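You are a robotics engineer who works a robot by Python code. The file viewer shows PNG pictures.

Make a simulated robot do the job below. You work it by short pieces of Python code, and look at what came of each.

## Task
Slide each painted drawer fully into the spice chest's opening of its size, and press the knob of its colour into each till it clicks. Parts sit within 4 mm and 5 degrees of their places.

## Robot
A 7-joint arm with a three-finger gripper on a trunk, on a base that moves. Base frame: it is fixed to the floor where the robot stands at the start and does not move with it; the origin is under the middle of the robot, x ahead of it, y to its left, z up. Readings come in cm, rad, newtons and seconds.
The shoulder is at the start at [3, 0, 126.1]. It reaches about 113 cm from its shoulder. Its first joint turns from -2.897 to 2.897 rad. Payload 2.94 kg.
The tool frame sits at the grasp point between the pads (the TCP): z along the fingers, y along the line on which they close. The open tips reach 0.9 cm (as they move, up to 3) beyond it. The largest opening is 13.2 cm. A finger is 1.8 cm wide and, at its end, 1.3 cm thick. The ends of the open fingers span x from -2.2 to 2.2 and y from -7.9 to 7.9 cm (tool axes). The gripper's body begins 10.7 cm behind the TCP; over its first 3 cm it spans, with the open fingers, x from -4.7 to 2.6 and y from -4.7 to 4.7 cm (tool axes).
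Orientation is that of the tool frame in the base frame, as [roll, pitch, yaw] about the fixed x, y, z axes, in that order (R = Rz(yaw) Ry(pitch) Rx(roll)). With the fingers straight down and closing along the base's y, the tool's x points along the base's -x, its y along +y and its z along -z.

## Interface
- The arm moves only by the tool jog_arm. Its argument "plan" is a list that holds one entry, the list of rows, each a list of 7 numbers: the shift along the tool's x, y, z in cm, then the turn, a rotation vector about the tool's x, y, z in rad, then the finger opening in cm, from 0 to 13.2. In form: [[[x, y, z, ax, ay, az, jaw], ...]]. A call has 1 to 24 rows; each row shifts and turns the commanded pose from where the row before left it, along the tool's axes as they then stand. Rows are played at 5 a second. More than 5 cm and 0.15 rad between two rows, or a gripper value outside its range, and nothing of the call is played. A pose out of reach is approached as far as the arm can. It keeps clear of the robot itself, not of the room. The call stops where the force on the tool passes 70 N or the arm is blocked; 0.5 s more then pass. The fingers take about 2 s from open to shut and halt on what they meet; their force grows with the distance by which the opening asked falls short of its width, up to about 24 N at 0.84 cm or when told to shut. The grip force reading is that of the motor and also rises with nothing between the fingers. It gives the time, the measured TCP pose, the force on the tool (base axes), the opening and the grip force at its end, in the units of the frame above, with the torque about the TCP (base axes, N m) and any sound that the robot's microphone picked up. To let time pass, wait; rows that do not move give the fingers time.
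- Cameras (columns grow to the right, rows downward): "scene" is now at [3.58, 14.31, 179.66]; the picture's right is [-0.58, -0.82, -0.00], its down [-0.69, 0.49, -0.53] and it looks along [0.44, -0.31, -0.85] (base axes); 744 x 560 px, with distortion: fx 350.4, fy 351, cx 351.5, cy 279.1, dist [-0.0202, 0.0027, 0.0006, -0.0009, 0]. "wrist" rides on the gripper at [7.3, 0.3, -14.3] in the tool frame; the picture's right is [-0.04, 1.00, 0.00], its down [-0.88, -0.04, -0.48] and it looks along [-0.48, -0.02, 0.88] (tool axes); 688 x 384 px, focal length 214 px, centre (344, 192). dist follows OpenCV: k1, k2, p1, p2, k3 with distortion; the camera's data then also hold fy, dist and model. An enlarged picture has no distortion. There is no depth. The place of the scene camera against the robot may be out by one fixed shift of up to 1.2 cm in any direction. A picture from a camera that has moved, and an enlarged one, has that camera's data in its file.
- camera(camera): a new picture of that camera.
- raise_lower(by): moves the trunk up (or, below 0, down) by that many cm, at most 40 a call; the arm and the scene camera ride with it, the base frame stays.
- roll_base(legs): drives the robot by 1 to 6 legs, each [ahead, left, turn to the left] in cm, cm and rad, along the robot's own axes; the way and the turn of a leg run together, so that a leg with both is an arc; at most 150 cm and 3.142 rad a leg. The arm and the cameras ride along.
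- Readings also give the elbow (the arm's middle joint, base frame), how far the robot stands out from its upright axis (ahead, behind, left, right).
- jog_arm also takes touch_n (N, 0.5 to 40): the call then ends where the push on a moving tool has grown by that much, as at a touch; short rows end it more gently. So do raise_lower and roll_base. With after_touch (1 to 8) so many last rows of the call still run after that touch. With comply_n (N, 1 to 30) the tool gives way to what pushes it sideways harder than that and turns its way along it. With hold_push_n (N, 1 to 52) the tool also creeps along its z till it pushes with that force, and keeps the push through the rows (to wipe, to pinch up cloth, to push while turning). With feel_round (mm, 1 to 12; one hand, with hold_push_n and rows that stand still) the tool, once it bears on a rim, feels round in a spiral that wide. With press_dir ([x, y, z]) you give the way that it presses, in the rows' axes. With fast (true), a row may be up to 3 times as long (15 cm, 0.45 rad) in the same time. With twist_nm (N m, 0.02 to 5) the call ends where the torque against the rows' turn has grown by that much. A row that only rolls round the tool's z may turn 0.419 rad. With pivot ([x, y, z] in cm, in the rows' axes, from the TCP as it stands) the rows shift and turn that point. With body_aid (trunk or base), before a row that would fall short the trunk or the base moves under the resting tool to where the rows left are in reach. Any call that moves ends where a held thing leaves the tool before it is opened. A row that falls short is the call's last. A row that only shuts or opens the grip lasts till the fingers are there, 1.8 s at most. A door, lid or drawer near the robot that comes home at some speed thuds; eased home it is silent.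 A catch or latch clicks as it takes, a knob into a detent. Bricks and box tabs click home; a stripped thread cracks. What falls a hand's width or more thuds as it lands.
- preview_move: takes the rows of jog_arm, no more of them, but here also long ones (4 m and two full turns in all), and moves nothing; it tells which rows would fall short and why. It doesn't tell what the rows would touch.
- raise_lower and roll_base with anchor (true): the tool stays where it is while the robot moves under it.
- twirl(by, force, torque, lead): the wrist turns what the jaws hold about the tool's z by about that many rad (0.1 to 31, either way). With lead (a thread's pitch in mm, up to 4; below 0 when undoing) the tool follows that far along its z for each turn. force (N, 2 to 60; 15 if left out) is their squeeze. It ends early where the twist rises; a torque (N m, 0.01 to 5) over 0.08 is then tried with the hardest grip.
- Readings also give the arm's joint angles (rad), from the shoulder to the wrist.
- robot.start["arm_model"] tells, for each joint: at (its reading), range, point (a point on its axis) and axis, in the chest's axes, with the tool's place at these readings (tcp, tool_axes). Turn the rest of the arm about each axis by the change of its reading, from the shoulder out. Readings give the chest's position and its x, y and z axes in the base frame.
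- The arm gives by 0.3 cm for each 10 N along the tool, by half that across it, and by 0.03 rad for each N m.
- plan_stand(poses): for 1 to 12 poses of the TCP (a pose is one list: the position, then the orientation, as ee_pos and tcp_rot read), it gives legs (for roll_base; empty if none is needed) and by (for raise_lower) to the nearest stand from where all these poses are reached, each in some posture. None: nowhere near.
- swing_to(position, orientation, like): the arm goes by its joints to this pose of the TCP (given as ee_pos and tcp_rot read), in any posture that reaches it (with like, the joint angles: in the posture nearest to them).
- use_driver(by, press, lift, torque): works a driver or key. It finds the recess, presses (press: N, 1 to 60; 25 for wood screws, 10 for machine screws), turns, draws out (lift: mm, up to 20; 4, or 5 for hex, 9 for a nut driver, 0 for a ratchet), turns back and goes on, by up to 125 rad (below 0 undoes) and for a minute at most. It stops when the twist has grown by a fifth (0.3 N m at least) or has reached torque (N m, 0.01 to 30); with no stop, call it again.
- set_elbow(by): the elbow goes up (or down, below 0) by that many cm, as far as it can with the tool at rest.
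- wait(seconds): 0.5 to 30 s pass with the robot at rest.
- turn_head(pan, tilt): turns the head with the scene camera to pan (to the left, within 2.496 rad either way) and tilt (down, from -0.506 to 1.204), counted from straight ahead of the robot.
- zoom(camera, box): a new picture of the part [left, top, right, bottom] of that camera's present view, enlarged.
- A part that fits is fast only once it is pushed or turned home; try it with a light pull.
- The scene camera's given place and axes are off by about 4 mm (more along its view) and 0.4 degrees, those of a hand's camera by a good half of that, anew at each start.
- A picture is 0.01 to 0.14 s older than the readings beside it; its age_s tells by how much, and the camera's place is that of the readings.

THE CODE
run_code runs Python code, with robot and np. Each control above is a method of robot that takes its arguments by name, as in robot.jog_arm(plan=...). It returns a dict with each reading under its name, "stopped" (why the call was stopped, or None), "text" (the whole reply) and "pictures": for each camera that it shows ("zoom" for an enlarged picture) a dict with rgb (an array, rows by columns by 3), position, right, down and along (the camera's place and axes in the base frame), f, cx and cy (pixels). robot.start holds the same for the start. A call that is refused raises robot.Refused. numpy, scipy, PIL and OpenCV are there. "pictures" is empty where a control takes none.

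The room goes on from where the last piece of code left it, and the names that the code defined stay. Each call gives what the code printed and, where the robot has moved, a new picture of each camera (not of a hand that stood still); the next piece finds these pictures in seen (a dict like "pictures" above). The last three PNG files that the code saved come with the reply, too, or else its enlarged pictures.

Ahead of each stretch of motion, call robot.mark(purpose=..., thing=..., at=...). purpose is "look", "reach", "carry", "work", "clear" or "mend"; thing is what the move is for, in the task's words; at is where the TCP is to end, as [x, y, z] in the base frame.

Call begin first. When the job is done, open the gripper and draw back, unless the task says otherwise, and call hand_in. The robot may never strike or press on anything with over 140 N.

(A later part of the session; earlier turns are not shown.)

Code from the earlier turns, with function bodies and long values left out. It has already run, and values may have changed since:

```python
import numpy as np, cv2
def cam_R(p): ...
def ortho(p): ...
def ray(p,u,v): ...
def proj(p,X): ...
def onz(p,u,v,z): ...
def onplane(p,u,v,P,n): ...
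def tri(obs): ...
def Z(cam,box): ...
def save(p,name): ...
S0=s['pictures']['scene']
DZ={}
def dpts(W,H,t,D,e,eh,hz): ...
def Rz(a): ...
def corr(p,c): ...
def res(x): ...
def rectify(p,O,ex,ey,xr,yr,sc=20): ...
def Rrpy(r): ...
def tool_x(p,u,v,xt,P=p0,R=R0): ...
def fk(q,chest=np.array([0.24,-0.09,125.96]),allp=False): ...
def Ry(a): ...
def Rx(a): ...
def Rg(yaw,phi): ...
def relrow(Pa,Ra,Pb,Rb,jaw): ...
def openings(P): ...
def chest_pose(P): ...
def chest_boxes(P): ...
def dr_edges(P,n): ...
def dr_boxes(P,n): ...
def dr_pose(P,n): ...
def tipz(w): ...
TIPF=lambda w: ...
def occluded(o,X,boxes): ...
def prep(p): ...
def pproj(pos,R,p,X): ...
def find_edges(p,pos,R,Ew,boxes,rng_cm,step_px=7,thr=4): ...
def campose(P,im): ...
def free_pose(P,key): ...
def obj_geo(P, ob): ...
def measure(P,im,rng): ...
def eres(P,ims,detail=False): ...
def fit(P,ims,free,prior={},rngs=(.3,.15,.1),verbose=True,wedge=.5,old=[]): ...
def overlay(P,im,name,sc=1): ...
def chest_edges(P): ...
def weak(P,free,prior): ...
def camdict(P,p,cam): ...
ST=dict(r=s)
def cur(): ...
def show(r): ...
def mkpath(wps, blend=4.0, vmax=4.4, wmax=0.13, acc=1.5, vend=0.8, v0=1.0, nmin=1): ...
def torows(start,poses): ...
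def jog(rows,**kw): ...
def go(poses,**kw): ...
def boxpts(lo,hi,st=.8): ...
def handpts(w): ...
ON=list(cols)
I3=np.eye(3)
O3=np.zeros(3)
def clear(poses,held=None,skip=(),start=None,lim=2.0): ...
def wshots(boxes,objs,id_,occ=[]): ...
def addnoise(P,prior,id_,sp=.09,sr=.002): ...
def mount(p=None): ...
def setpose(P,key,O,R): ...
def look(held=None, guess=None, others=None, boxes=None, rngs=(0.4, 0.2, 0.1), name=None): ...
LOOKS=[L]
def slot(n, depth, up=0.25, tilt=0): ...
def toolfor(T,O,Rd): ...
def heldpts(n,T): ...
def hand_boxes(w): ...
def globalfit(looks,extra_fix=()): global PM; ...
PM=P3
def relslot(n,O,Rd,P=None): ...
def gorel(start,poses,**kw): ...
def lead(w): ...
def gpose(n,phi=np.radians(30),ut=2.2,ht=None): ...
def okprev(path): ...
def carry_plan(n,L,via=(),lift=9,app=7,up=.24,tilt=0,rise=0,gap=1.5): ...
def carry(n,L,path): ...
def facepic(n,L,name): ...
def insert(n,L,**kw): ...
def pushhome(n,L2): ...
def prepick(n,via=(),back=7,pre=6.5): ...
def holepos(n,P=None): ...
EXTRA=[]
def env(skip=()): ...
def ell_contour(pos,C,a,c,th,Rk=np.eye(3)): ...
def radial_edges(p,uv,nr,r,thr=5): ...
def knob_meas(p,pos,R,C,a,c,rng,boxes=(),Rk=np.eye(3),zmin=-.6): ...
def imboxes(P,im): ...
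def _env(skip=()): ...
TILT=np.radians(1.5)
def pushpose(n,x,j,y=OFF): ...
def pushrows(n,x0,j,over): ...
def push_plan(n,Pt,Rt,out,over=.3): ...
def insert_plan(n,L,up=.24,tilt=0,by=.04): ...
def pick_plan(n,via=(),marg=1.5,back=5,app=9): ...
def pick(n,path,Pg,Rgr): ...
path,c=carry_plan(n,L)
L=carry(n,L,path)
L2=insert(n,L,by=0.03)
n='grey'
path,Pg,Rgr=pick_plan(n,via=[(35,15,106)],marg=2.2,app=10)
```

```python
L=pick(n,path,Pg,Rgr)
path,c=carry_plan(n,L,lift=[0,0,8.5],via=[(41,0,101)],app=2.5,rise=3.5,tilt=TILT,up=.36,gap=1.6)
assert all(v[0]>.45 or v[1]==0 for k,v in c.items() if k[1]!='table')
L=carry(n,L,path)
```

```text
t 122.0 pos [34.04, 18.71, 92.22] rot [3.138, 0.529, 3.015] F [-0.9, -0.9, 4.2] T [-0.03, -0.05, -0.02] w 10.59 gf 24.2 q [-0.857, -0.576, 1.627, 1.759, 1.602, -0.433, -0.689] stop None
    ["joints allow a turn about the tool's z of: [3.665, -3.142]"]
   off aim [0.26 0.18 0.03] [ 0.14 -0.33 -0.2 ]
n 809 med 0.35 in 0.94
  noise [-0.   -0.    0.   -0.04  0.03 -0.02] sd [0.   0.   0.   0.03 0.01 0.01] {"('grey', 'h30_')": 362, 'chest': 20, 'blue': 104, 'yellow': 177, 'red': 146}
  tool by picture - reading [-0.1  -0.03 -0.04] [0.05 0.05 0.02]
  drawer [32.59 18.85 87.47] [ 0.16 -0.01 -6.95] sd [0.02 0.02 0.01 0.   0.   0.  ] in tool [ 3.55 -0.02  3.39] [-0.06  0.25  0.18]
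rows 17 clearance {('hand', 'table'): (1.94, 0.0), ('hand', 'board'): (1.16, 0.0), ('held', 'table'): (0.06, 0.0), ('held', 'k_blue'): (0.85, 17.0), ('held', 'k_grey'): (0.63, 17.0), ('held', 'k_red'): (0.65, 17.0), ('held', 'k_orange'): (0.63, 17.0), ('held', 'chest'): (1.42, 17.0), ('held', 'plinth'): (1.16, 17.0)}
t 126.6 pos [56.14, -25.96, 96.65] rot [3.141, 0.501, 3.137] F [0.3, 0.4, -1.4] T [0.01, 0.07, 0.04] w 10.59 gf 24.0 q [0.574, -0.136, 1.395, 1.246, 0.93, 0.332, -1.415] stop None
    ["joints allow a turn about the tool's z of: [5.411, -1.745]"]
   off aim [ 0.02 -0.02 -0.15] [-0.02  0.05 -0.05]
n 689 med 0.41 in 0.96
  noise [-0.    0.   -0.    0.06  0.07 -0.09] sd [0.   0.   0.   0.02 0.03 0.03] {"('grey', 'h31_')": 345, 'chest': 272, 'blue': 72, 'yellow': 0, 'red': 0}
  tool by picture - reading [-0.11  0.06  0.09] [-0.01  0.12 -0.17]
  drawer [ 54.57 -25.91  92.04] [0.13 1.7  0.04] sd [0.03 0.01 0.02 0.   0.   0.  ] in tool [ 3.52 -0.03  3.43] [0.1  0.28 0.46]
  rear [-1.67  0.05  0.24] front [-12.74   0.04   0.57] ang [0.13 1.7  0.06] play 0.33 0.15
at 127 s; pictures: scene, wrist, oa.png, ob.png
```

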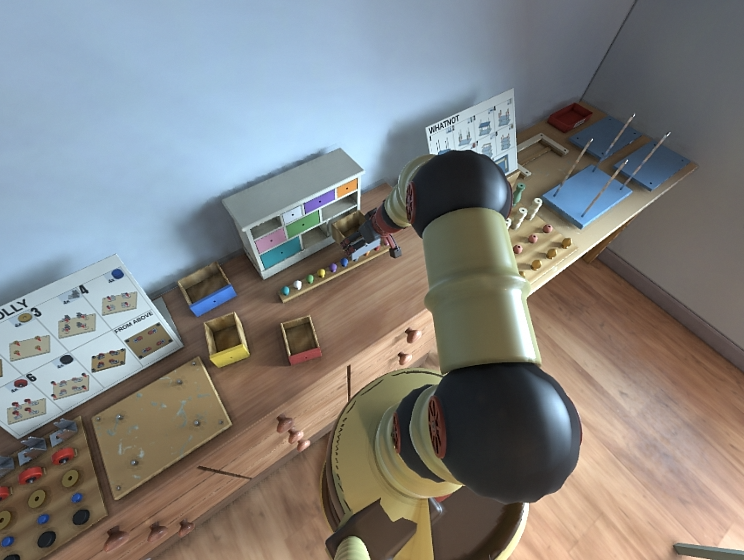

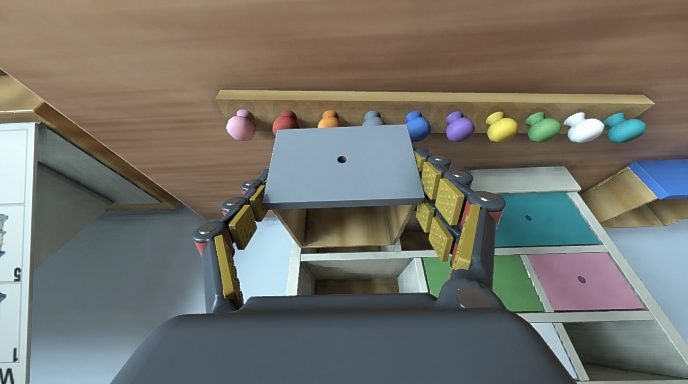

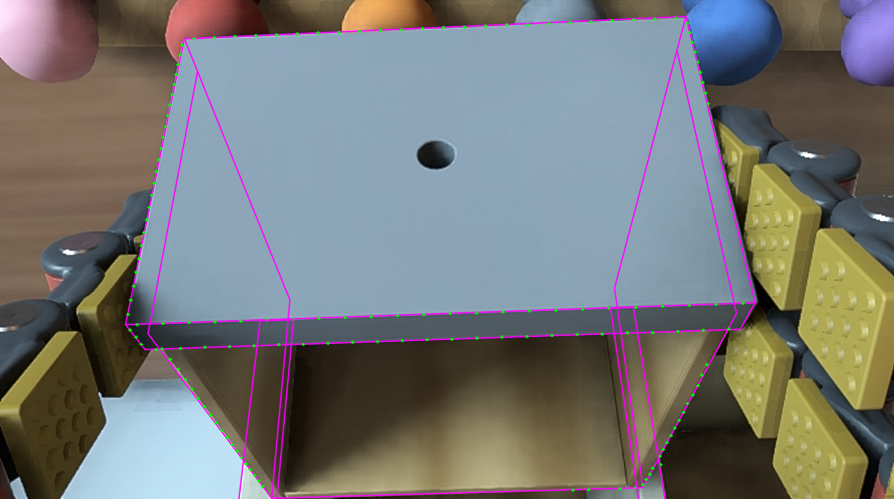

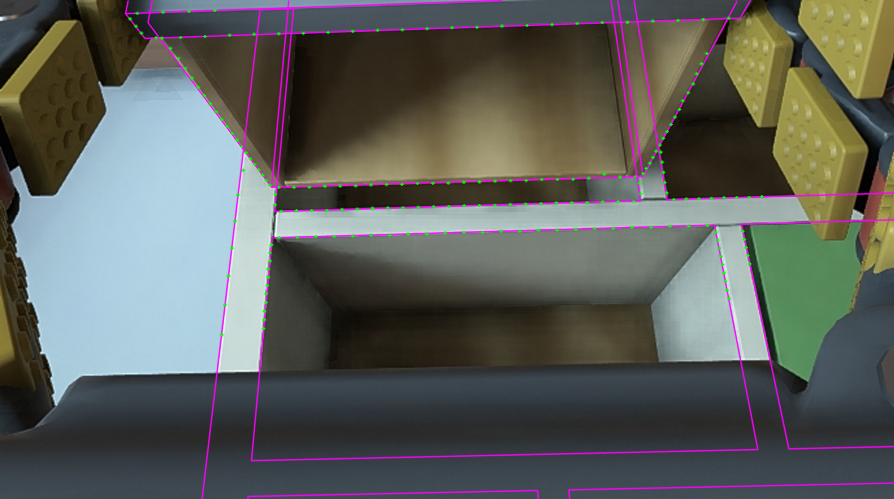

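```python
L2=insert(n,L,by=0.02,tilt=TILT);L3=pushhome(n,L2)
assert abs((L3['Pt']+L3['Rt']@lead(ST['jaw']))[0]-PM['cx'])<.25
n='red'
P,R=cur()
def pick_plan(n,via=(),marg=1.5,back=5,app=9,up=.3):
    P,R=cur();Pg,Rgr=gpose(n);jo=min(13.2,PM[n+'_W']+marg);j=ST['jaw']
    wps=[(P,R,j),(P+[-back,0,up],R,j,3.2)]+[(np.array(v,float),Rgr,jo,8) for v in via]+[(Pg-Rgr[:,2]*app,Rgr,jo,3.5),(Pg,Rgr,jo)]
    path=mkpath(wps,vend=.5,acc=1.3,v0=.5)
    c=clear(path,start=(P,R,j))
    assert all(v[0]>.4 or v[1]==0 for v in c.values())
    return path,Pg,Rgr
path,Pg,Rgr=pick_plan(n,via=[(38,3,102)],marg=2.2,up=1.5)
print(okprev(path))
```

```text
t 130.2 pos [63.92, -26.11, 96.35] rot [3.137, 0.535, 3.138] F [-0.1, 1.2, -1.5] T [0.0, 0.07, 0.04] w 10.59 gf 23.8 q [0.508, 0.063, 1.295, 1.1, 0.906, 0.323, -1.321] stop None
    ["joints allow a turn about the tool's z of: [5.236, -1.92]"]
n 549 med 0.37 in 0.92
  noise [ 0.   -0.   -0.   -0.05 -0.13 -0.06] sd [0.   0.   0.   0.03 0.03 0.02] {"('grey', 'h32_')": 235, 'chest': 314, 'blue': 0, 'yellow': 0, 'red': 0}
  tool by picture - reading [-0.01  0.07 -0.06] [ 0.07 -0.04  0.07]
  drawer [ 62.56 -26.03  91.56] [0.4  0.04 0.49] sd [0.03 0.01 0.01 0.   0.   0.  ] in tool [ 3.58 -0.01  3.38] [0.11 0.73 0.49]
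  rear [6.32 0.02 0.07] front [-4.75 -0.07  0.08] ang [0.4  0.04 0.51] play 0.33 0.15
rows 25 clearance {('hand', 'chest'): (-0.0, 24.0)}
t 133.3 pos [58.03, -28.32, 96.48] rot [-3.14, 0.519, -3.141] F [-0.1, -0.1, -0.3] T [0.02, 0.01, -0.02] w 6.39 gf 0.1 q [0.599, -0.072, 1.389, 1.152, 0.918, 0.358, -1.421] stop None
    ["joints allow a turn about the tool's z of: [5.411, -1.745]"]
t 137.1 pos [63.61, -28.44, 96.57] rot [-3.139, 0.518, -3.137] F [-2.8, 0.5, -0.3] T [-0.02, 0.06, 0.08] w 6.39 gf 0.0 q [0.543, 0.105, 1.257, 1.08, 0.838, 0.351, -1.292] stop stopped in row 16: the force on the tool changed by as much as was asked; the commanded pose now lies on the row's line, as far along as the tool got
    ["joints allow a turn about the tool's z of: [5.061, -1.92]", "stopped in row 16: the force on the tool changed by as much as was asked; the commanded pose now lies on the row's line, as far along as the tool got"]
n 330 med 0.62 in 0.98
  noise [ 0.   -0.    0.    0.04 -0.04 -0.03] sd [0.   0.   0.   0.04 0.04 0.03] {'chest': 330, 'blue': 0, 'yellow': 0, 'red': 0}
  tool by picture - reading [ 0.08 -0.08  0.12] [ 0.03 -0.2  -0.07]
  lead past face -0.02
rows 17 clearance {('hand', 'chest'): (0.4, 0.0), ('hand', 'red'): (1.1, 17.0), ('hand', 'table'): (1.17, 17.0)}
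True
at 137 s; pictures: scene, wrist, face.png
```

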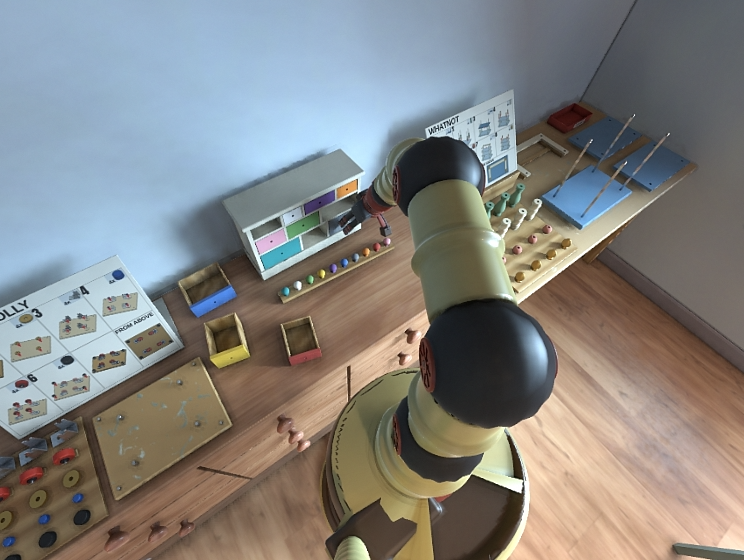

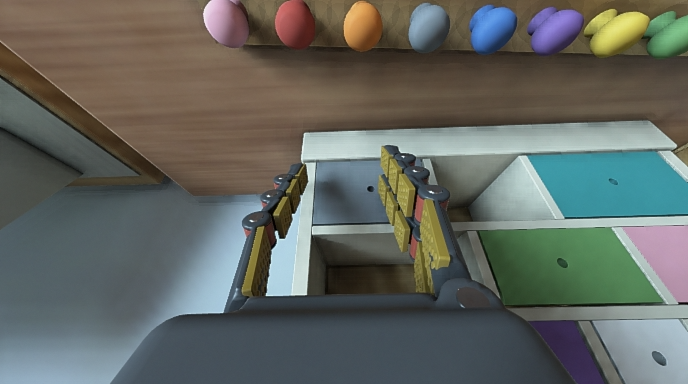

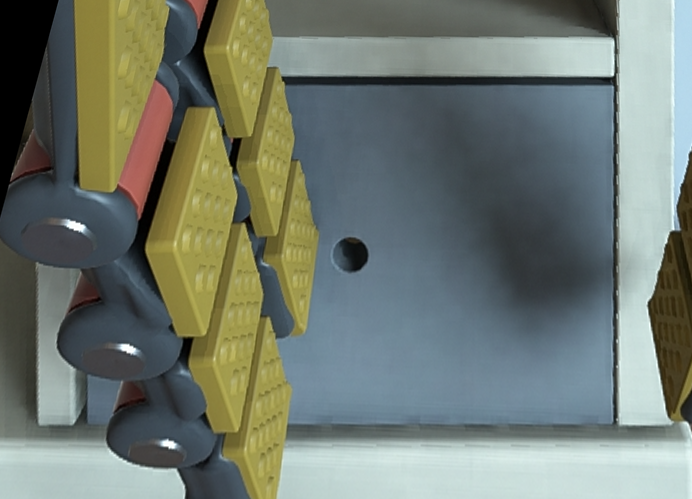

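```python
L=pick(n,path,Pg,Rgr)
path,c=carry_plan(n,L)
assert all(v[0]>.5 for k,v in c.items() if k[1]!='table')
L=carry(n,L,path)
```

```text
t 142.0 pos [38.42, 6.51, 91.47] rot [3.139, 0.53, 2.849] F [-1.3, -0.3, 2.4] T [-0.03, -0.01, 0.0] w 8.4 gf 23.6 q [-0.428, -0.553, 1.567, 1.855, 1.183, -0.367, -0.51] stop None
    ["joints allow a turn about the tool's z of: [3.665, -3.142]"]
   off aim [0.31 0.4  0.01] [ 0.02 -0.39 -0.39]
n 537 med 0.38 in 0.91
  noise [ 0.    0.   -0.    0.23 -0.   -0.03] sd [0.   0.   0.   0.03 0.03 0.02] {"('red', 'h34_')": 304, 'chest': 39, 'blue': 9, 'yellow': 185}
  tool by picture - reading [0.14 0.08 0.04] [-0.01  0.04 -0.17]
  drawer [37.54  6.85 87.39] [  0.09  -0.09 -16.88] sd [0.02 0.02 0.03 0.   0.   0.  ] in tool [ 2.98 -0.05  3.02] [-0.    0.26 -0.02]
rows 11 clearance {('hand', 'table'): (0.71, 0.0), ('held', 'table'): (-0.09, 0.0), ('held', 'ctop'): (0.97, 11.0), ('held', 'chest'): (1.5, 11.0)}
t 145.3 pos [55.84, -1.57, 109.74] rot [-3.14, 0.531, -3.14] F [0.5, -0.4, -0.2] T [0.03, 0.02, 0.0] w 8.4 gf 23.8 q [0.045, -0.021, 0.513, 2.101, 1.011, 0.028, -1.052] stop None
    ["joints allow a turn about the tool's z of: [5.76, -2.793]"]
   off aim [ 0.04  0.01 -0.23] [-0.08 -0.17  0.04]
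n 970 med 0.4 in 0.98
  noise [-0.    0.    0.    0.09  0.02 -0.07] sd [0.   0.   0.   0.02 0.03 0.01] {"('red', 'h35_')": 335, 'chest': 546, 'blue': 89, 'yellow': 0}
  tool by picture - reading [-0.08 -0.08  0.02] [ 0.    0.02 -0.01]
  drawer [ 54.64  -1.66 105.69] [ 0.01 -0.07  0.21] sd [0.02 0.01 0.01 0.   0.   0.  ] in tool [ 3.03 -0.    2.94] [0.09 0.33 0.17]
  rear [-1.6   0.01  0.09] front [-12.67  -0.03   0.08] ang [ 0.01 -0.07  0.22] play 0.34 0.19
at 145 s; pictures: scene, wrist, oa.png, ob.png
```

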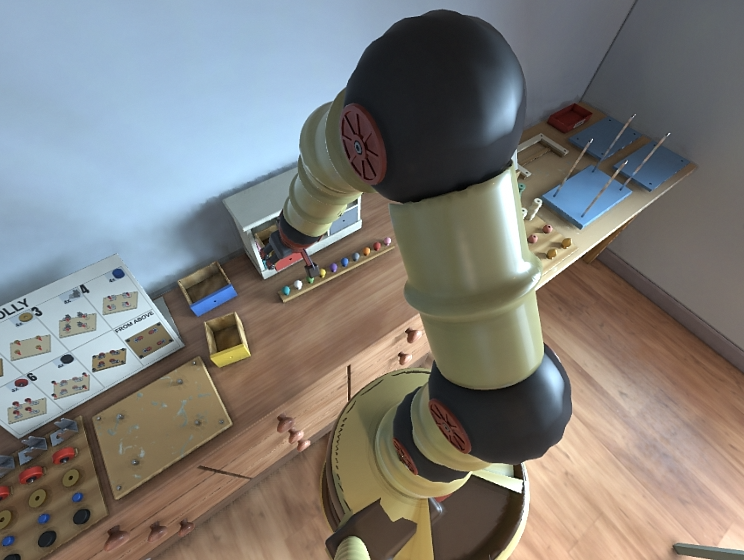

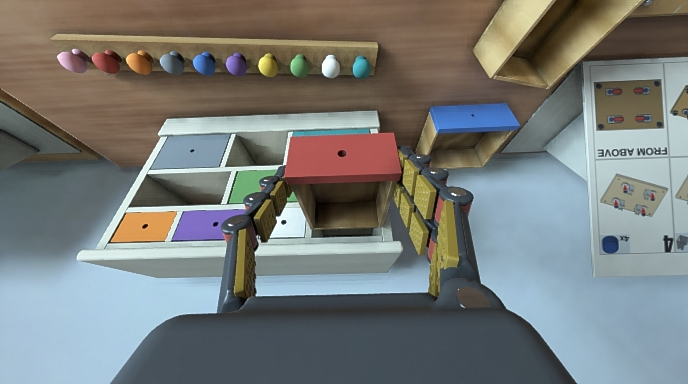

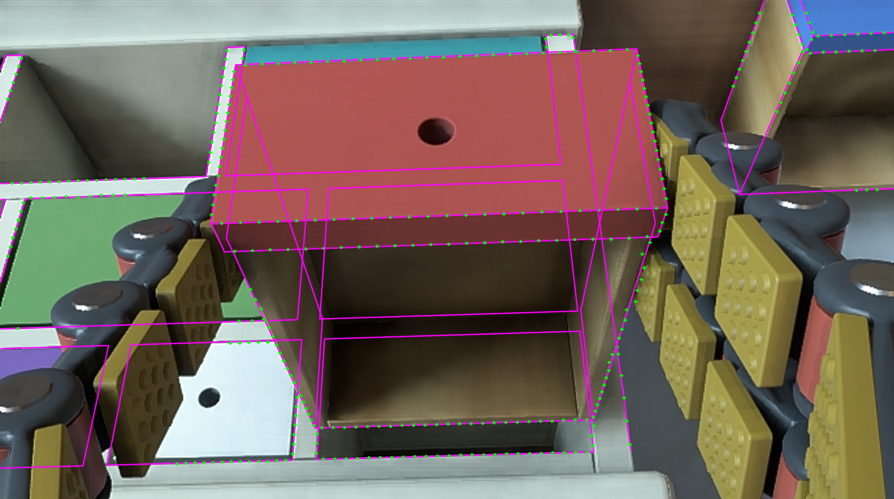

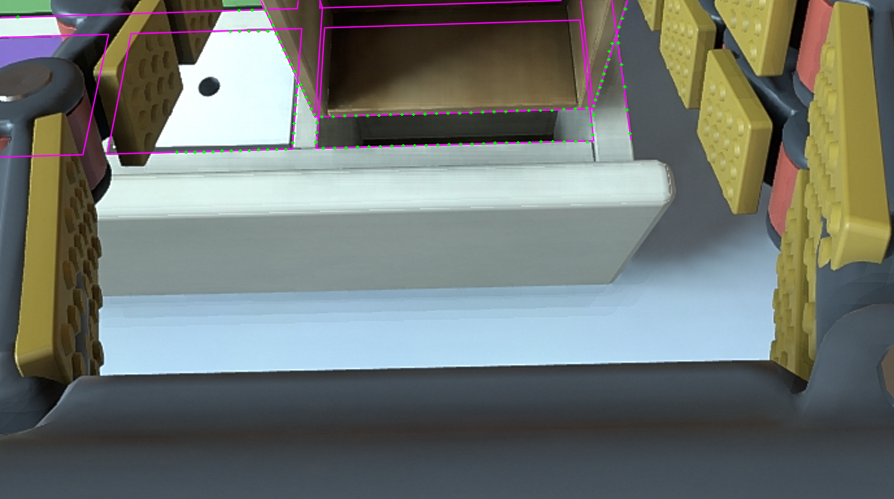

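```python
L2=insert(n,L,by=0.02);L3=pushhome(n,L2)
assert abs((L3['Pt']+L3['Rt']@lead(ST['jaw']))[0]-PM['cx'])<.25
n='yellow'
path,Pg,Rgr=pick_plan(n,via=[(46,20,105)],marg=2.2,app=10)
print(okprev(path))
```

```text
t 149.1 pos [63.55, -1.75, 109.85] rot [3.139, 0.531, 3.139] F [0.8, 1.6, -0.6] T [0.01, 0.04, 0.13] w 8.4 gf 23.9 q [0.04, 0.475, -0.166, 2.272, 0.684, 0.035, -0.716] stop None
    ["joints allow a turn about the tool's z of: [3.665, -2.793]"]
n 699 med 0.41 in 0.97
  noise [ 0.    0.   -0.    0.08  0.    0.01] sd [0.   0.   0.   0.01 0.02 0.02] {"('red', 'h36_')": 179, 'chest': 458, 'blue': 62, 'yellow': 0}
  tool by picture - reading [0.   0.07 0.06] [-0.01  0.07 -0.09]
  drawer [ 62.42  -1.68 105.86] [ 0.4  -0.32  0.19] sd [0.02 0.01 0.02 0.   0.   0.01] in tool [ 3.03 -0.01  2.92] [0.29 0.04 0.35]
  rear [ 6.17 -0.01  0.3 ] front [-4.9  -0.05  0.24] ang [ 0.4  -0.32  0.2 ] play 0.34 0.19
rows 25 clearance {('hand', 'chest'): (-0.0, 24.0), ('hand', 'ctop'): (0.71, 24.0)}
t 152.4 pos [58.02, -3.14, 109.03] rot [-3.138, 0.519, 3.141] F [0.1, 0.3, 0.7] T [0.01, 0.0, 0.02] w 4.14 gf 0.0 q [0.075, 0.033, 0.524, 2.03, 0.833, 0.049, -0.897] stop None
    ["joints allow a turn about the tool's z of: [5.585, -2.793]"]
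t 156.4 pos [63.62, -2.91, 109.16] rot [-3.14, 0.517, -3.141] F [-3.1, -0.9, 0.4] T [0.03, 0.04, 0.07] w 4.14 gf 0.0 q [0.063, 0.368, 0.082, 2.129, 0.641, 0.051, -0.693] stop stopped in row 16: the force on the tool changed by as much as was asked; the commanded pose now lies on the row's line, as far along as the tool got
    ["joints allow a turn about the tool's z of: [4.189, -2.793]", "stopped in row 16: the force on the tool changed by as much as was asked; the commanded pose now lies on the row's line, as far along as the tool got"]
n 708 med 0.51 in 0.95
  noise [ 0.    0.   -0.    0.12 -0.06 -0.12] sd [0.   0.   0.   0.01 0.02 0.01] {'chest': 637, 'blue': 71, 'yellow': 0}
  tool by picture - reading [-0.    0.08  0.05] [ 0.05  0.02 -0.09]
  lead past face -0.05
rows 15 clearance {('hand', 'chest'): (0.35, 0.0), ('hand', 'ctop'): (0.91, 0.0), ('hand', 'yellow'): (1.1, 15.0), ('hand', 'board'): (-1.17, 15.0)}
Traceback (most recent call last):
  File "code45", line 5, in <module>
    path,Pg,Rgr=pick_plan(n,via=[(46,20,105)],marg=2.2,app=10)
                ~~~~~~~~~^^^^^^^^^^^^^^^^^^^^^^^^^^^^^^^^^^^^^
  File "code43", line 11, in pick_plan
    assert all(v[0]>.4 or v[1]==0 for v in c.values())
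           ~~~^^^^^^^^^^^^^^^^^^^^^^^^^^^^^^^^^^^^^^^^
AssertionError
at 156 s; pictures: scene, wrist, face.png
```

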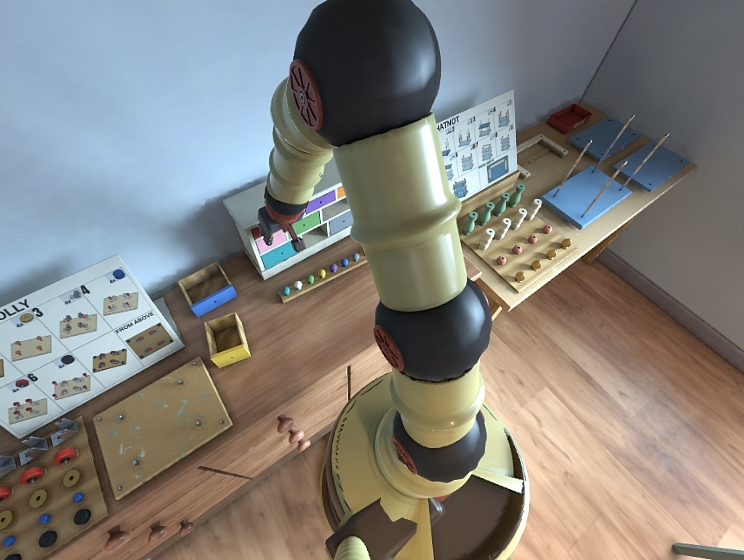

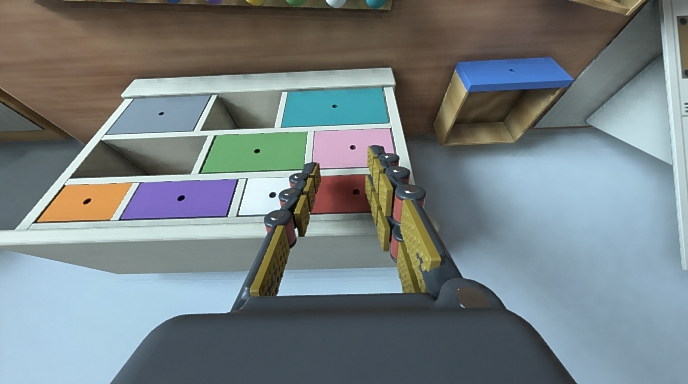

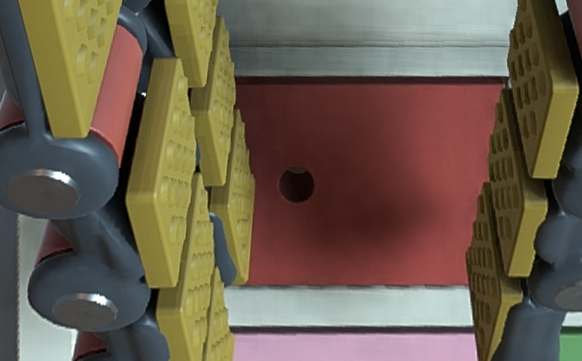

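```python
qS=camdict(PM,S0,'scene');qy=camdict(PM,DZ['yellow'],'scene')
print([onz(qS,*uv,88.3) for uv in[(199,357),(231,423),(194,365),(219,417)]],onz(qy,160,408,88.3),onz(qy,240,560,88.3),onz(qy,120,461,89.5),onz(qy,47,328,87.5))
print(gpose('yellow')[0])
```

```text
[array([54.17, 29.85, 88.3 ]), array([33.72, 29.75, 88.3 ]), array([52.82, 31.8 , 88.3 ]), array([36.69, 31.61, 88.3 ])] [54.41 29.88 88.3 ] [47.74 29.66 88.3 ] [52.72 31.51 89.5 ] [60.04 32.23 87.5 ]
[48.82 22.44 92.63]
at 156 s; pictures: none, as the robot has not moved
```

```python
def env(skip=()):
    E=[e for e in _env(skip) if e[0]!='board']
    return E+[('board',O3,I3,(33,29.6,87),(55,60,88.5)),('studs',O3,I3,(35,31,87),(54,60,90.2))]+[e for e in EXTRA if e[0] not in skip]
path,Pg,Rgr=pick_plan(n,via=[(46,20,105)],marg=2.0,app=10)
L=pick(n,path,Pg,Rgr)
path,c=carry_plan(n,L,lift=[0,-1,7.5],via=[],app=2.0,rise=3.5,tilt=TILT,up=.36,gap=1.6)
assert all(v[0]>.45 or v[1]==0 for k,v in c.items() if k[1]!='table')
L=carry(n,L,path)
```

```text
rows 15 clearance {('hand', 'chest'): (0.35, 0.0), ('hand', 'ctop'): (0.91, 0.0), ('hand', 'yellow'): (1.0, 15.0), ('hand', 'studs'): (1.83, 13.7), ('hand', 'board'): (1.36, 15.0)}
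t 160.6 pos [49.07, 22.4, 92.54] rot [3.135, 0.531, 2.922] F [-0.4, -0.9, 0.9] T [0.0, 0.0, 0.03] w 8.61 gf 23.7 q [-0.658, 0.499, 0.417, 2.087, 1.068, -0.454, -0.222] stop None
    ["joints allow a turn about the tool's z of: [4.189, -2.793]"]
   off aim [ 0.25 -0.04 -0.09] [ 0.23 -0.48 -0.02]
n 604 med 0.24 in 0.93
  noise [ 0.   -0.   -0.    0.04 -0.07 -0.18] sd [0.   0.   0.   0.04 0.05 0.04] {"('yellow', 'h38_')": 344, 'chest': 30, 'blue': 230}
  tool by picture - reading [-0.24  0.19  0.03] [ 0.02 -0.    0.1 ]
  drawer [47.78 22.84 87.47] [  0.11  -0.04 -12.39] sd [0.04 0.02 0.04 0.   0.   0.  ] in tool [ 3.51 -0.02  3.84] [-0.24  0.4  -0.09]
rows 14 clearance {('hand', 'table'): (1.82, 0.0), ('hand', 'board'): (1.72, 0.0), ('held', 'table'): (0.01, 0.0), ('held', 'chest'): (1.42, 14.0), ('held', 'k_blue'): (0.63, 14.0), ('held', 'k_yellow'): (0.61, 14.0), ('held', 'k_purple'): (0.61, 14.0), ('held', 'plinth'): (1.16, 14.0)}
t 164.5 pos [55.68, -15.2, 97.27] rot [3.137, 0.499, -3.139] F [1.0, -0.2, -0.9] T [0.03, 0.0, -0.02] w 8.61 gf 23.8 q [0.37, 0.351, 0.459, 2.047, -0.778, -0.26, 0.429] stop None
    ["joints allow a turn about the tool's z of: [2.618, -5.061]"]
   off aim [-0.18  0.15  0.08] [-0.01  0.31  0.2 ]
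n 797 med 0.41 in 0.9
  noise [-0.    0.   -0.   -0.01 -0.01 -0.23] sd [0.   0.   0.   0.02 0.04 0.02] {"('yellow', 'h39_')": 381, 'chest': 228, 'blue': 188}
  tool by picture - reading [0.07 0.04 0.03] [ 0.03  0.02 -0.03]
  drawer [ 54.53 -15.16  92.23] [0.06 1.8  0.36] sd [0.02 0.01 0.02 0.   0.   0.  ] in tool [ 3.5  -0.02  3.86] [-0.2   0.37  0.1 ]
  rear [-1.71  0.26  0.41] front [-12.78   0.19   0.76] ang [0.06 1.8  0.37] play 0.35 0.14
at 165 s; pictures: scene, wrist, oa.png, ob.png
```

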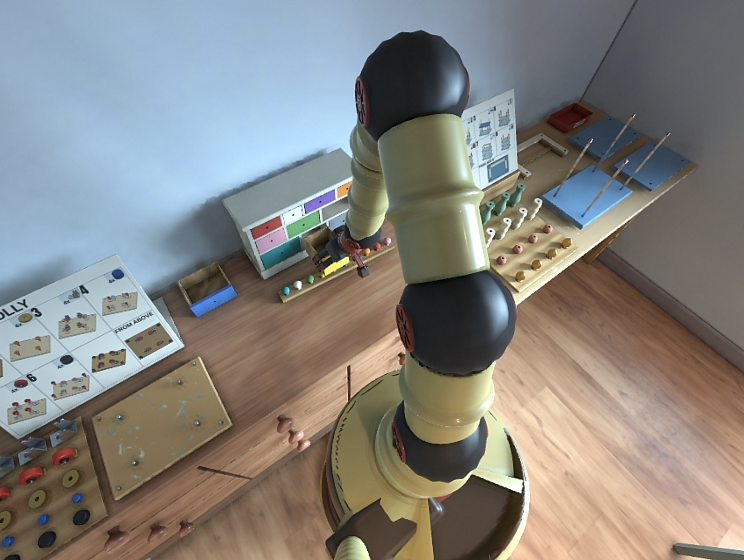

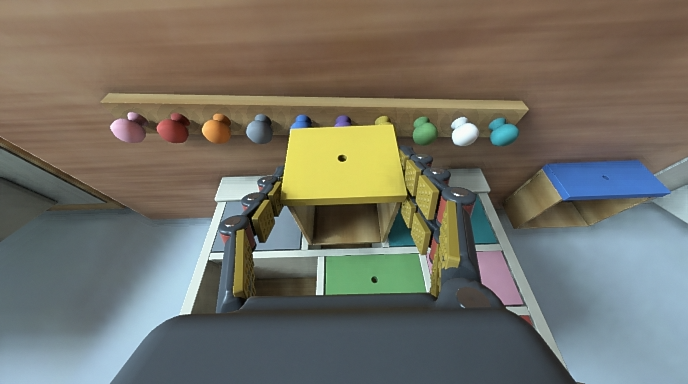

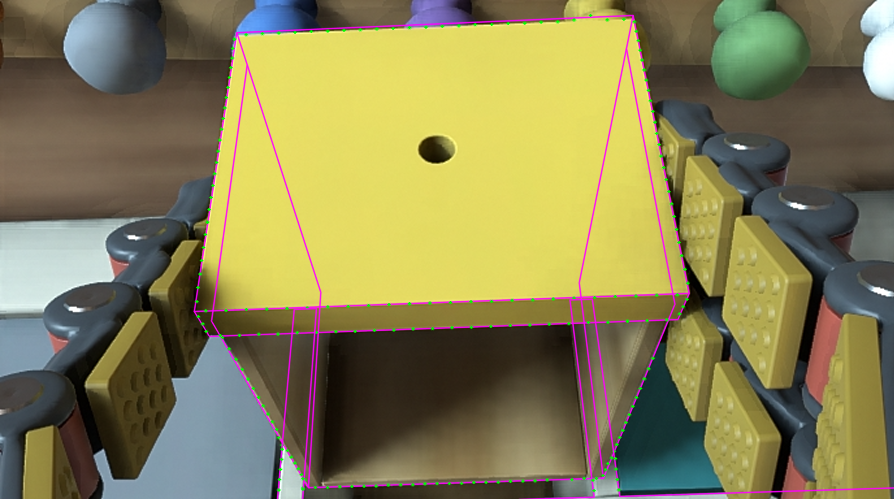

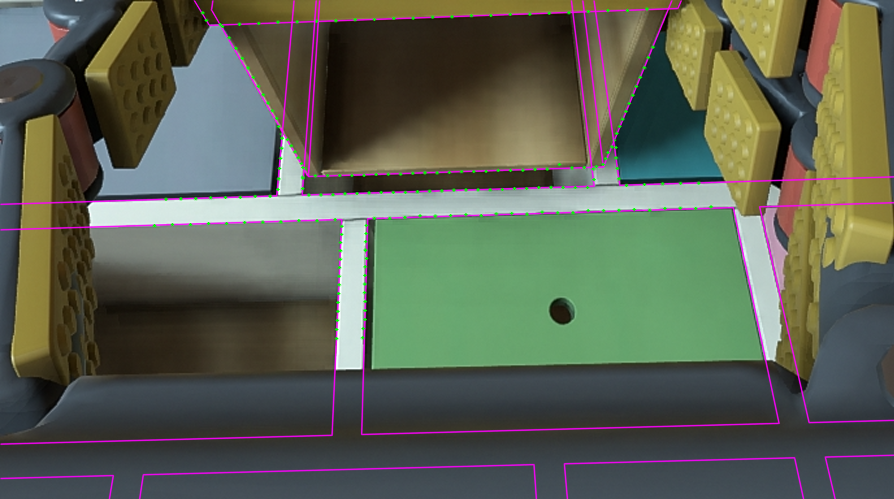

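```python
L2=insert(n,L,by=0.02,tilt=TILT);L3=pushhome(n,L2)
assert abs((L3['Pt']+L3['Rt']@lead(ST['jaw']))[0]-PM['cx'])<.25
n='blue'
def prepick(n,via=(),back=5,pre=5.5):
    P,R=cur();Pg,Rgr=gpose(n);jo=13.2;j=ST['jaw']
    wps=[(P,R,j),(P+[-back,0,1.2],R,j,3)]+[(np.array(v,float),Rgr,jo,8) for v in via]+[(Pg-Rgr[:,2]*(pre+3),Rgr,jo,3.5),(Pg-Rgr[:,2]*pre,Rgr,jo)]
    path=mkpath(wps,vend=.6,acc=1.3,v0=.5);c=clear(path,start=(P,R,j));return path,Pg,Rgr,c
path,Pg,Rgr,c=prepick(n,via=[(59.5,12,99)])
print(okprev(path));print(np.array([p[0] for p in path]))
```

```text
t 168.7 pos [63.45, -15.53, 96.66] rot [3.137, 0.534, 3.14] F [0.2, 0.4, -0.4] T [0.0, 0.02, 0.18] w 8.61 gf 23.7 q [0.325, 0.494, 0.367, 1.92, -0.84, -0.227, 0.546] stop None
    ["joints allow a turn about the tool's z of: [2.618, -5.236]"]
n 691 med 0.6 in 0.92
  noise [ 0.    0.   -0.    0.06 -0.02 -0.13] sd [0.   0.   0.   0.01 0.02 0.01] {"('yellow', 'h40_')": 225, 'chest': 377, 'blue': 89}
  tool by picture - reading [-0.05  0.11  0.08] [ 0.02 -0.03 -0.05]
  drawer [ 62.42 -15.42  91.64] [-0.19 -0.84 -0.5 ] sd [0.02 0.01 0.01 0.   0.   0.  ] in tool [ 3.45 -0.02  3.88] [-0.44 -0.22 -0.49]
  rear [ 6.17 -0.16  0.33] front [-4.89 -0.06  0.16] ang [-0.19 -0.84 -0.49] play 0.35 0.14
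rows 25 clearance {('hand', 'chest'): (-0.0, 24.0)}
t 171.3 pos [58.19, -16.97, 96.46] rot [-3.141, 0.521, 3.137] F [0.0, 0.4, -0.2] T [0.02, -0.01, 0.01] w 4.35 gf 0.1 q [0.386, 0.401, 0.452, 1.986, -0.782, -0.267, 0.429] stop None
    ["joints allow a turn about the tool's z of: [2.618, -5.061]"]
t 173.0 pos [59.71, -16.72, 96.74] rot [-3.135, 0.528, -3.132] F [-0.2, 0.0, -0.1] T [0.02, 0.0, -0.03] w 4.35 gf 0.1 q [0.37, 0.424, 0.433, 1.963, -0.796, -0.257, 0.452] stop stopped in row 6: the force on the tool changed by as much as was asked; the commanded pose now lies on the row's line, as far along as the tool got
    ["joints allow a turn about the tool's z of: [2.618, -5.061]", "stopped in row 6: the force on the tool changed by as much as was asked; the commanded pose now lies on the row's line, as far along as the tool got"]
n 432 med 0.56 in 0.94
  noise [-0.    0.   -0.    0.06 -0.03 -0.17] sd [0.   0.   0.   0.02 0.03 0.01] {'chest': 296, 'blue': 136}
  tool by picture - reading [-0.03  0.05  0.03] [ 0.06 -0.   -0.22]
  lead past face -3.98
Traceback (most recent call last):
  File "code48", line 3, in <module>
    assert abs((L3['Pt']+L3['Rt']@lead(ST['jaw']))[0]-PM['cx'])<.25
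           ^^^^^^^^^^^^^^^^^^^^^^^^^^^^^^^^^^^^^^^^^^^^^^^^^^^^^^^^
AssertionError
at 173 s; pictures: scene, wrist, face.png
```

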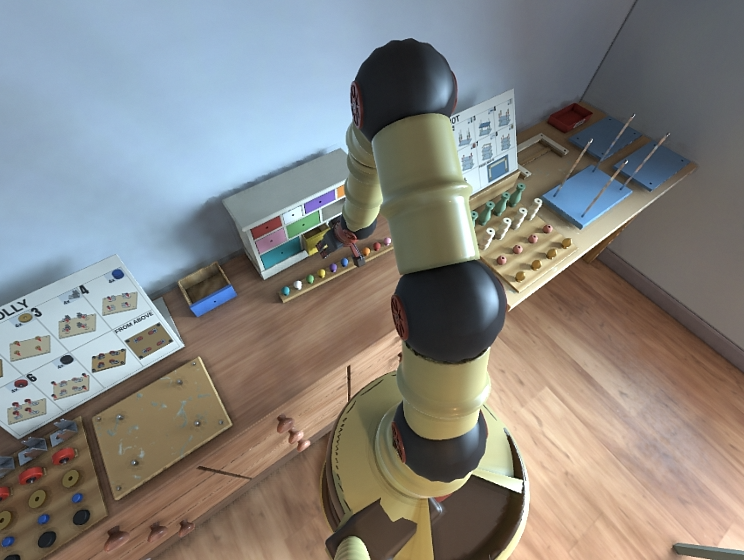

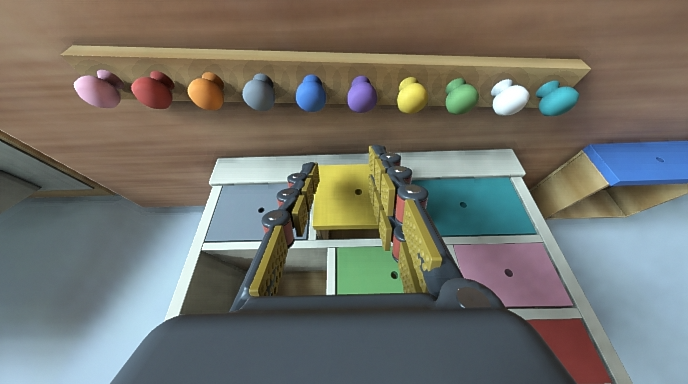

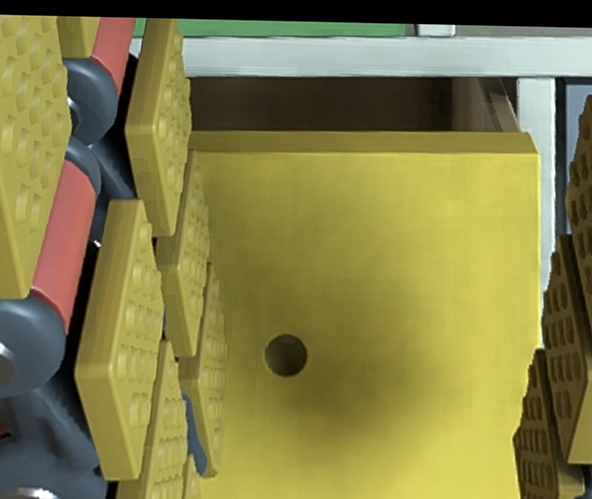

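```python
Ly=look(n,slot(n,PM['D']-3.9,0.0),name='o',rngs=(.5,.3,.15,.1));relslot(n,Ly['O'],Ly['Rd'])
zb=Z('scene',[285,205,365,275]);save(zb,'zb.png')
```

```text
n 519 med 0.43 in 0.95
  noise [-0.    0.   -0.    0.06 -0.04 -0.17] sd [0.   0.   0.   0.02 0.03 0.01] {"('yellow', 'h42_')": 98, 'chest': 285, 'blue': 136}
  tool by picture - reading [-0.03  0.05  0.03] [ 0.06 -0.01 -0.21]
  drawer [ 64.08 -15.61  91.41] [ 0.28  0.18 -0.05] sd [0.07 0.06 0.04 0.01 0.01 0.02] in tool [-1.11  1.08  6.85] [ 0.54  0.44 -0.2 ]
  rear [ 7.84 -0.26 -0.1 ] front [-3.23 -0.25 -0.07] ang [ 0.28  0.18 -0.03] play 0.35 0.14
at 173 s; pictures: oa.png, ob.png, zb.png
```

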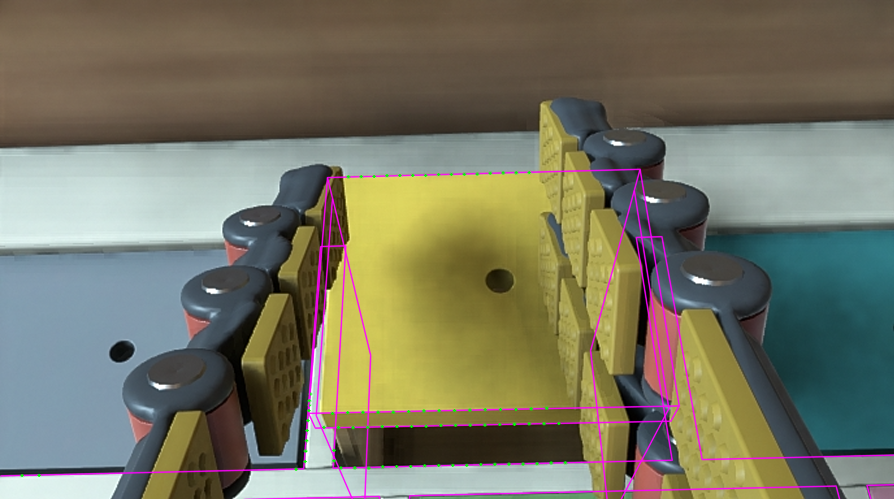

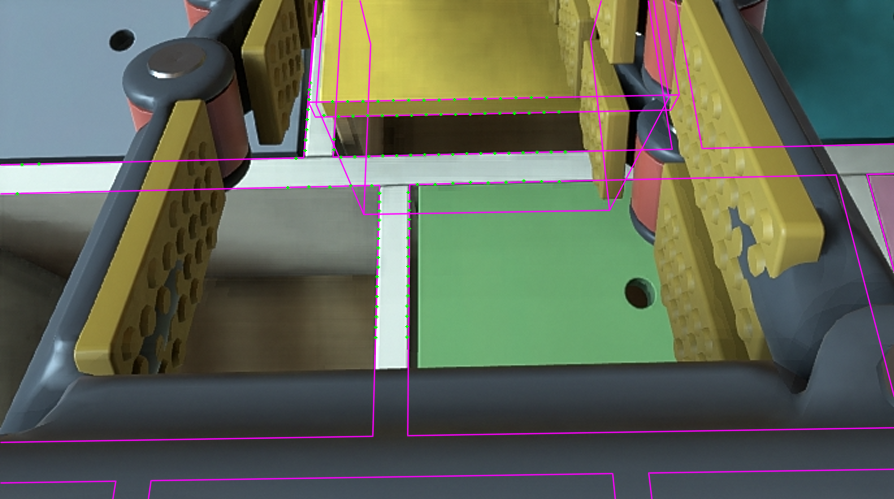

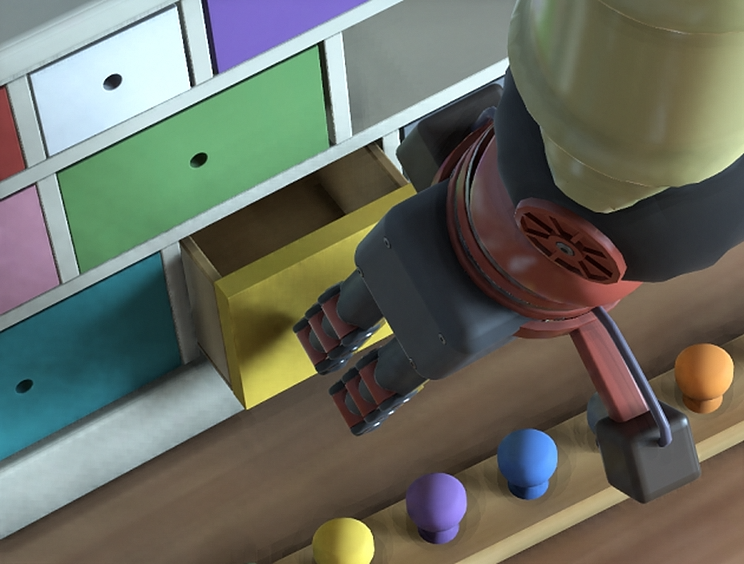

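```python
ZB_hand=(zb,cur(),ST['r']['joint angles'])
j=ST['jaw'];seg2=pushrows(n,-3.95,j,.3)
r=gorel((Ly['Pt'],Ly['Rt']),seg2,touch_n=6)
L3=look();print('  lead past face',round((L3['Pt']+L3['Rt']@lead(ST['jaw']))[0]-PM['cx'],2));facepic(n,L3,'face.png')
```

```text
t 175.3 pos [63.06, -16.93, 96.59] rot [3.14, 0.52, -3.139] F [0.4, -0.6, -0.1] T [-0.03, 0.01, -0.01] w 4.35 gf 0.1 q [0.351, 0.52, 0.323, 1.936, -0.922, -0.22, 0.602] stop stopped in row 8: the force on the tool changed by as much as was asked; the commanded pose now lies on the row's line, as far along as the tool got
    ["joints allow a turn about the tool's z of: [2.443, -5.236]", "stopped in row 8: the force on the tool changed by as much as was asked; the commanded pose now lies on the row's line, as far along as the tool got"]
n 417 med 0.69 in 0.94
  noise [ 0.    0.   -0.    0.    0.02 -0.04] sd [0.   0.   0.   0.01 0.02 0.01] {'chest': 337, 'blue': 80}
  tool by picture - reading [-0.11  0.1   0.03] [-0.   -0.04 -0.03]
  lead past face -0.72
at 175 s; pictures: scene, wrist, face.png
```

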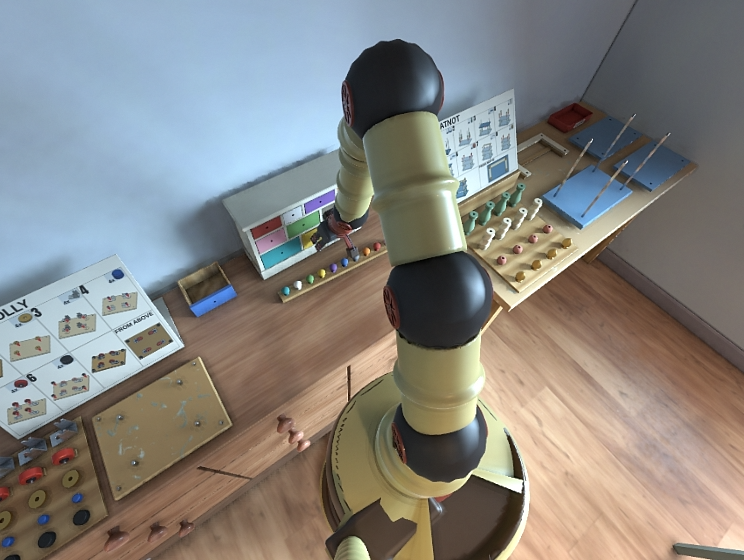

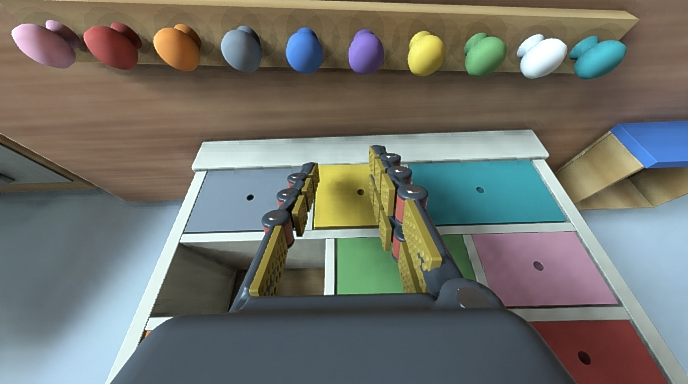

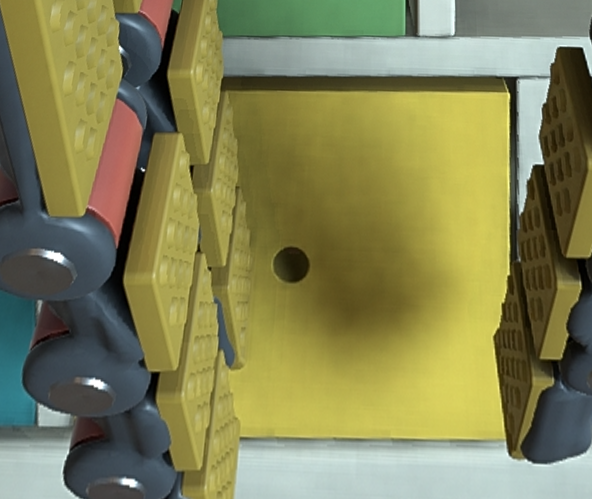

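```python
seg2=[(*pushpose(n,x,j),j) for x in np.arange(-.55,.26,.16)]
r=gorel((L3['Pt'],L3['Rt']),seg2,touch_n=10)
L3=look();print('  lead past face',round((L3['Pt']+L3['Rt']@lead(ST['jaw']))[0]-PM['cx'],2));facepic(n,L3,'face.png')
n='blue'
def prepick(n,via=(),back=5,pre=5.5):
    P,R=cur();Pg,Rgr=gpose(n);jo=13.2;j=ST['jaw']
    wps=[(P,R,j),(P+[-back,0,1.2],R,j,3)]+[(np.array(v,float),Rgr,jo,8) for v in via]+[(Pg-Rgr[:,2]*(pre+3),Rgr,jo,3.5),(Pg-Rgr[:,2]*pre,Rgr,jo)]
    path=mkpath(wps,vend=.6,acc=1.3,v0=.5);c=clear(path,start=(P,R,j));return path,Pg,Rgr,c
path,Pg,Rgr,c=prepick(n,via=[(59.5,12,99)])
print(okprev(path));print(np.array([p[0] for p in path]))
```

```text
t 176.8 pos [63.63, -16.7, 96.57] rot [-3.14, 0.518, 3.141] F [-6.7, -0.5, 1.3] T [0.04, 0.1, 0.17] w 4.35 gf 0.0 q [0.34, 0.538, 0.314, 1.92, -0.923, -0.208, 0.614] stop None
    ["joints allow a turn about the tool's z of: [2.443, -5.236]"]
n 386 med 0.62 in 0.87
  noise [ 0.    0.    0.    0.07 -0.03 -0.  ] sd [0.   0.   0.   0.01 0.02 0.01] {'chest': 319, 'blue': 67}
  tool by picture - reading [-0.03 -0.06 -0.08] [ 0.   -0.1  -0.01]
  lead past face -0.06
rows 14 clearance {('hand', 'chest'): (0.33, 0.0)}
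True
[[ 63.16 -16.7   96.68]
 [ 61.46 -16.7   97.09]
 [ 59.01 -15.4   97.74]
 [ 58.8  -11.17  98.01]
 [ 58.93  -6.91  98.19]
 [ 59.06  -2.64  98.37]
 [ 59.19   1.63  98.56]
 [ 59.35   5.9   98.73]
 [ 59.84  10.14  98.81]
 [ 60.96  14.26  98.69]
 [ 62.67  17.41  98.31]
 [ 64.19  19.16  97.22]
 [ 65.11  19.59  96.01]
 [ 65.41  19.61  95.51]]
at 177 s; pictures: scene, wrist, face.png
```

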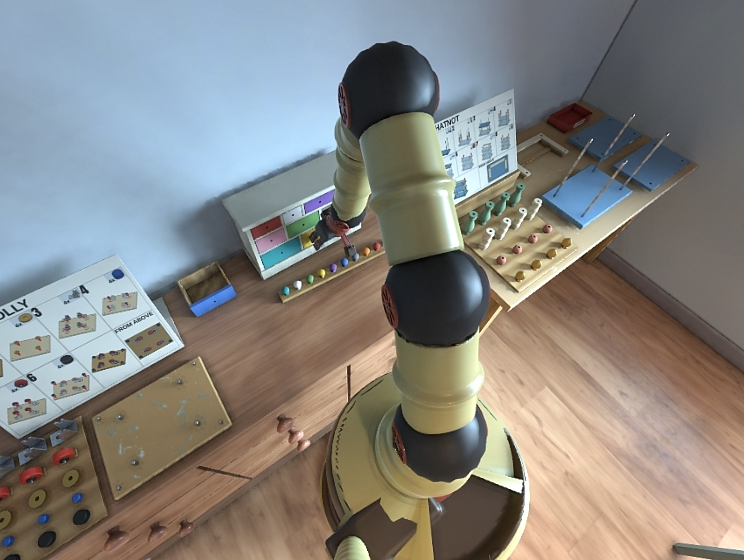

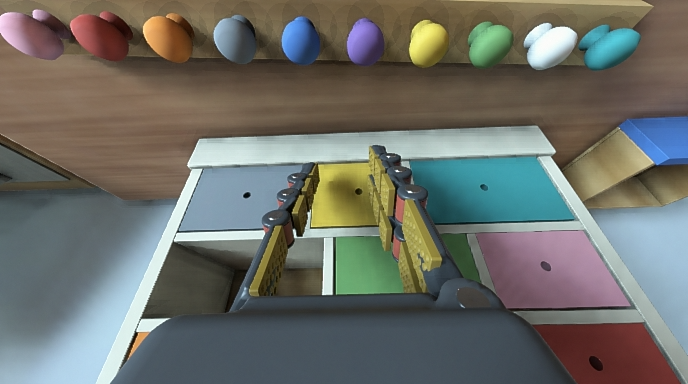

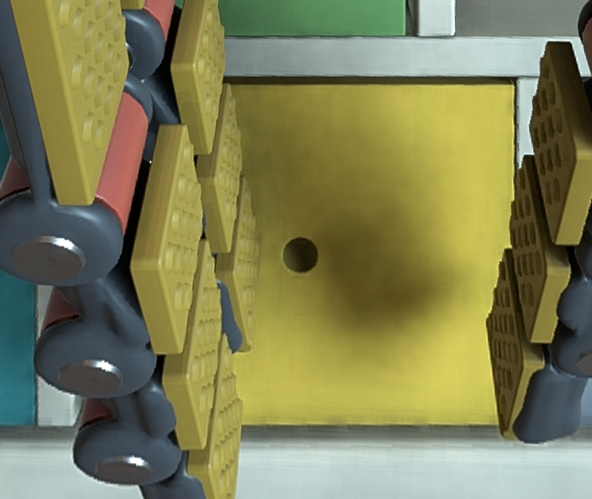

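```python
P,R=cur()
ease=[[*map(float,R.T@np.array([-.25,0,0])),0,0,0,ST['jaw']]]
robot.mark(purpose='reach',thing=n+' drawer',at=[float(v) for v in Pg])
r=jog(ease+torows(cur(),path))
L=look(n,dr_pose(PM,n),others=['chest'],name='o')
print(dr_pose(PM,n)[0],np.degrees(PM[n+'_a']))
```

```text
t 180.8 pos [65.61, 19.55, 95.36] rot [3.14, 0.531, -3.136] F [-0.1, -0.3, -0.1] T [0.02, -0.02, 0.02] w 13.18 gf 0.0 q [-0.377, 0.607, 0.274, 1.871, 1.002, -0.216, -0.668] stop None
    ["joints allow a turn about the tool's z of: [5.236, -2.269]"]
n 368 med 0.45 in 0.89
  noise [ 0.    0.   -0.    0.01  0.01 -0.06] sd [0.   0.   0.   0.11 0.1  0.09] {"('blue', 'h45_')": 299, 'chest': 69}
  tool by picture - reading [0.01 0.15 0.07] [-0.04 -0.03 -0.04]
  drawer [66.47 19.62 87.43] [-0.16  0.7   0.24] sd [0.09 0.08 0.07 0.   0.   0.01] in tool [ 3.32 -0.09  7.33] [-0.2   1.16 -0.09]
[66.54 19.62 87.43] 0.40898080256540814
at 181 s; pictures: scene, wrist, oa.png, ob.png
```

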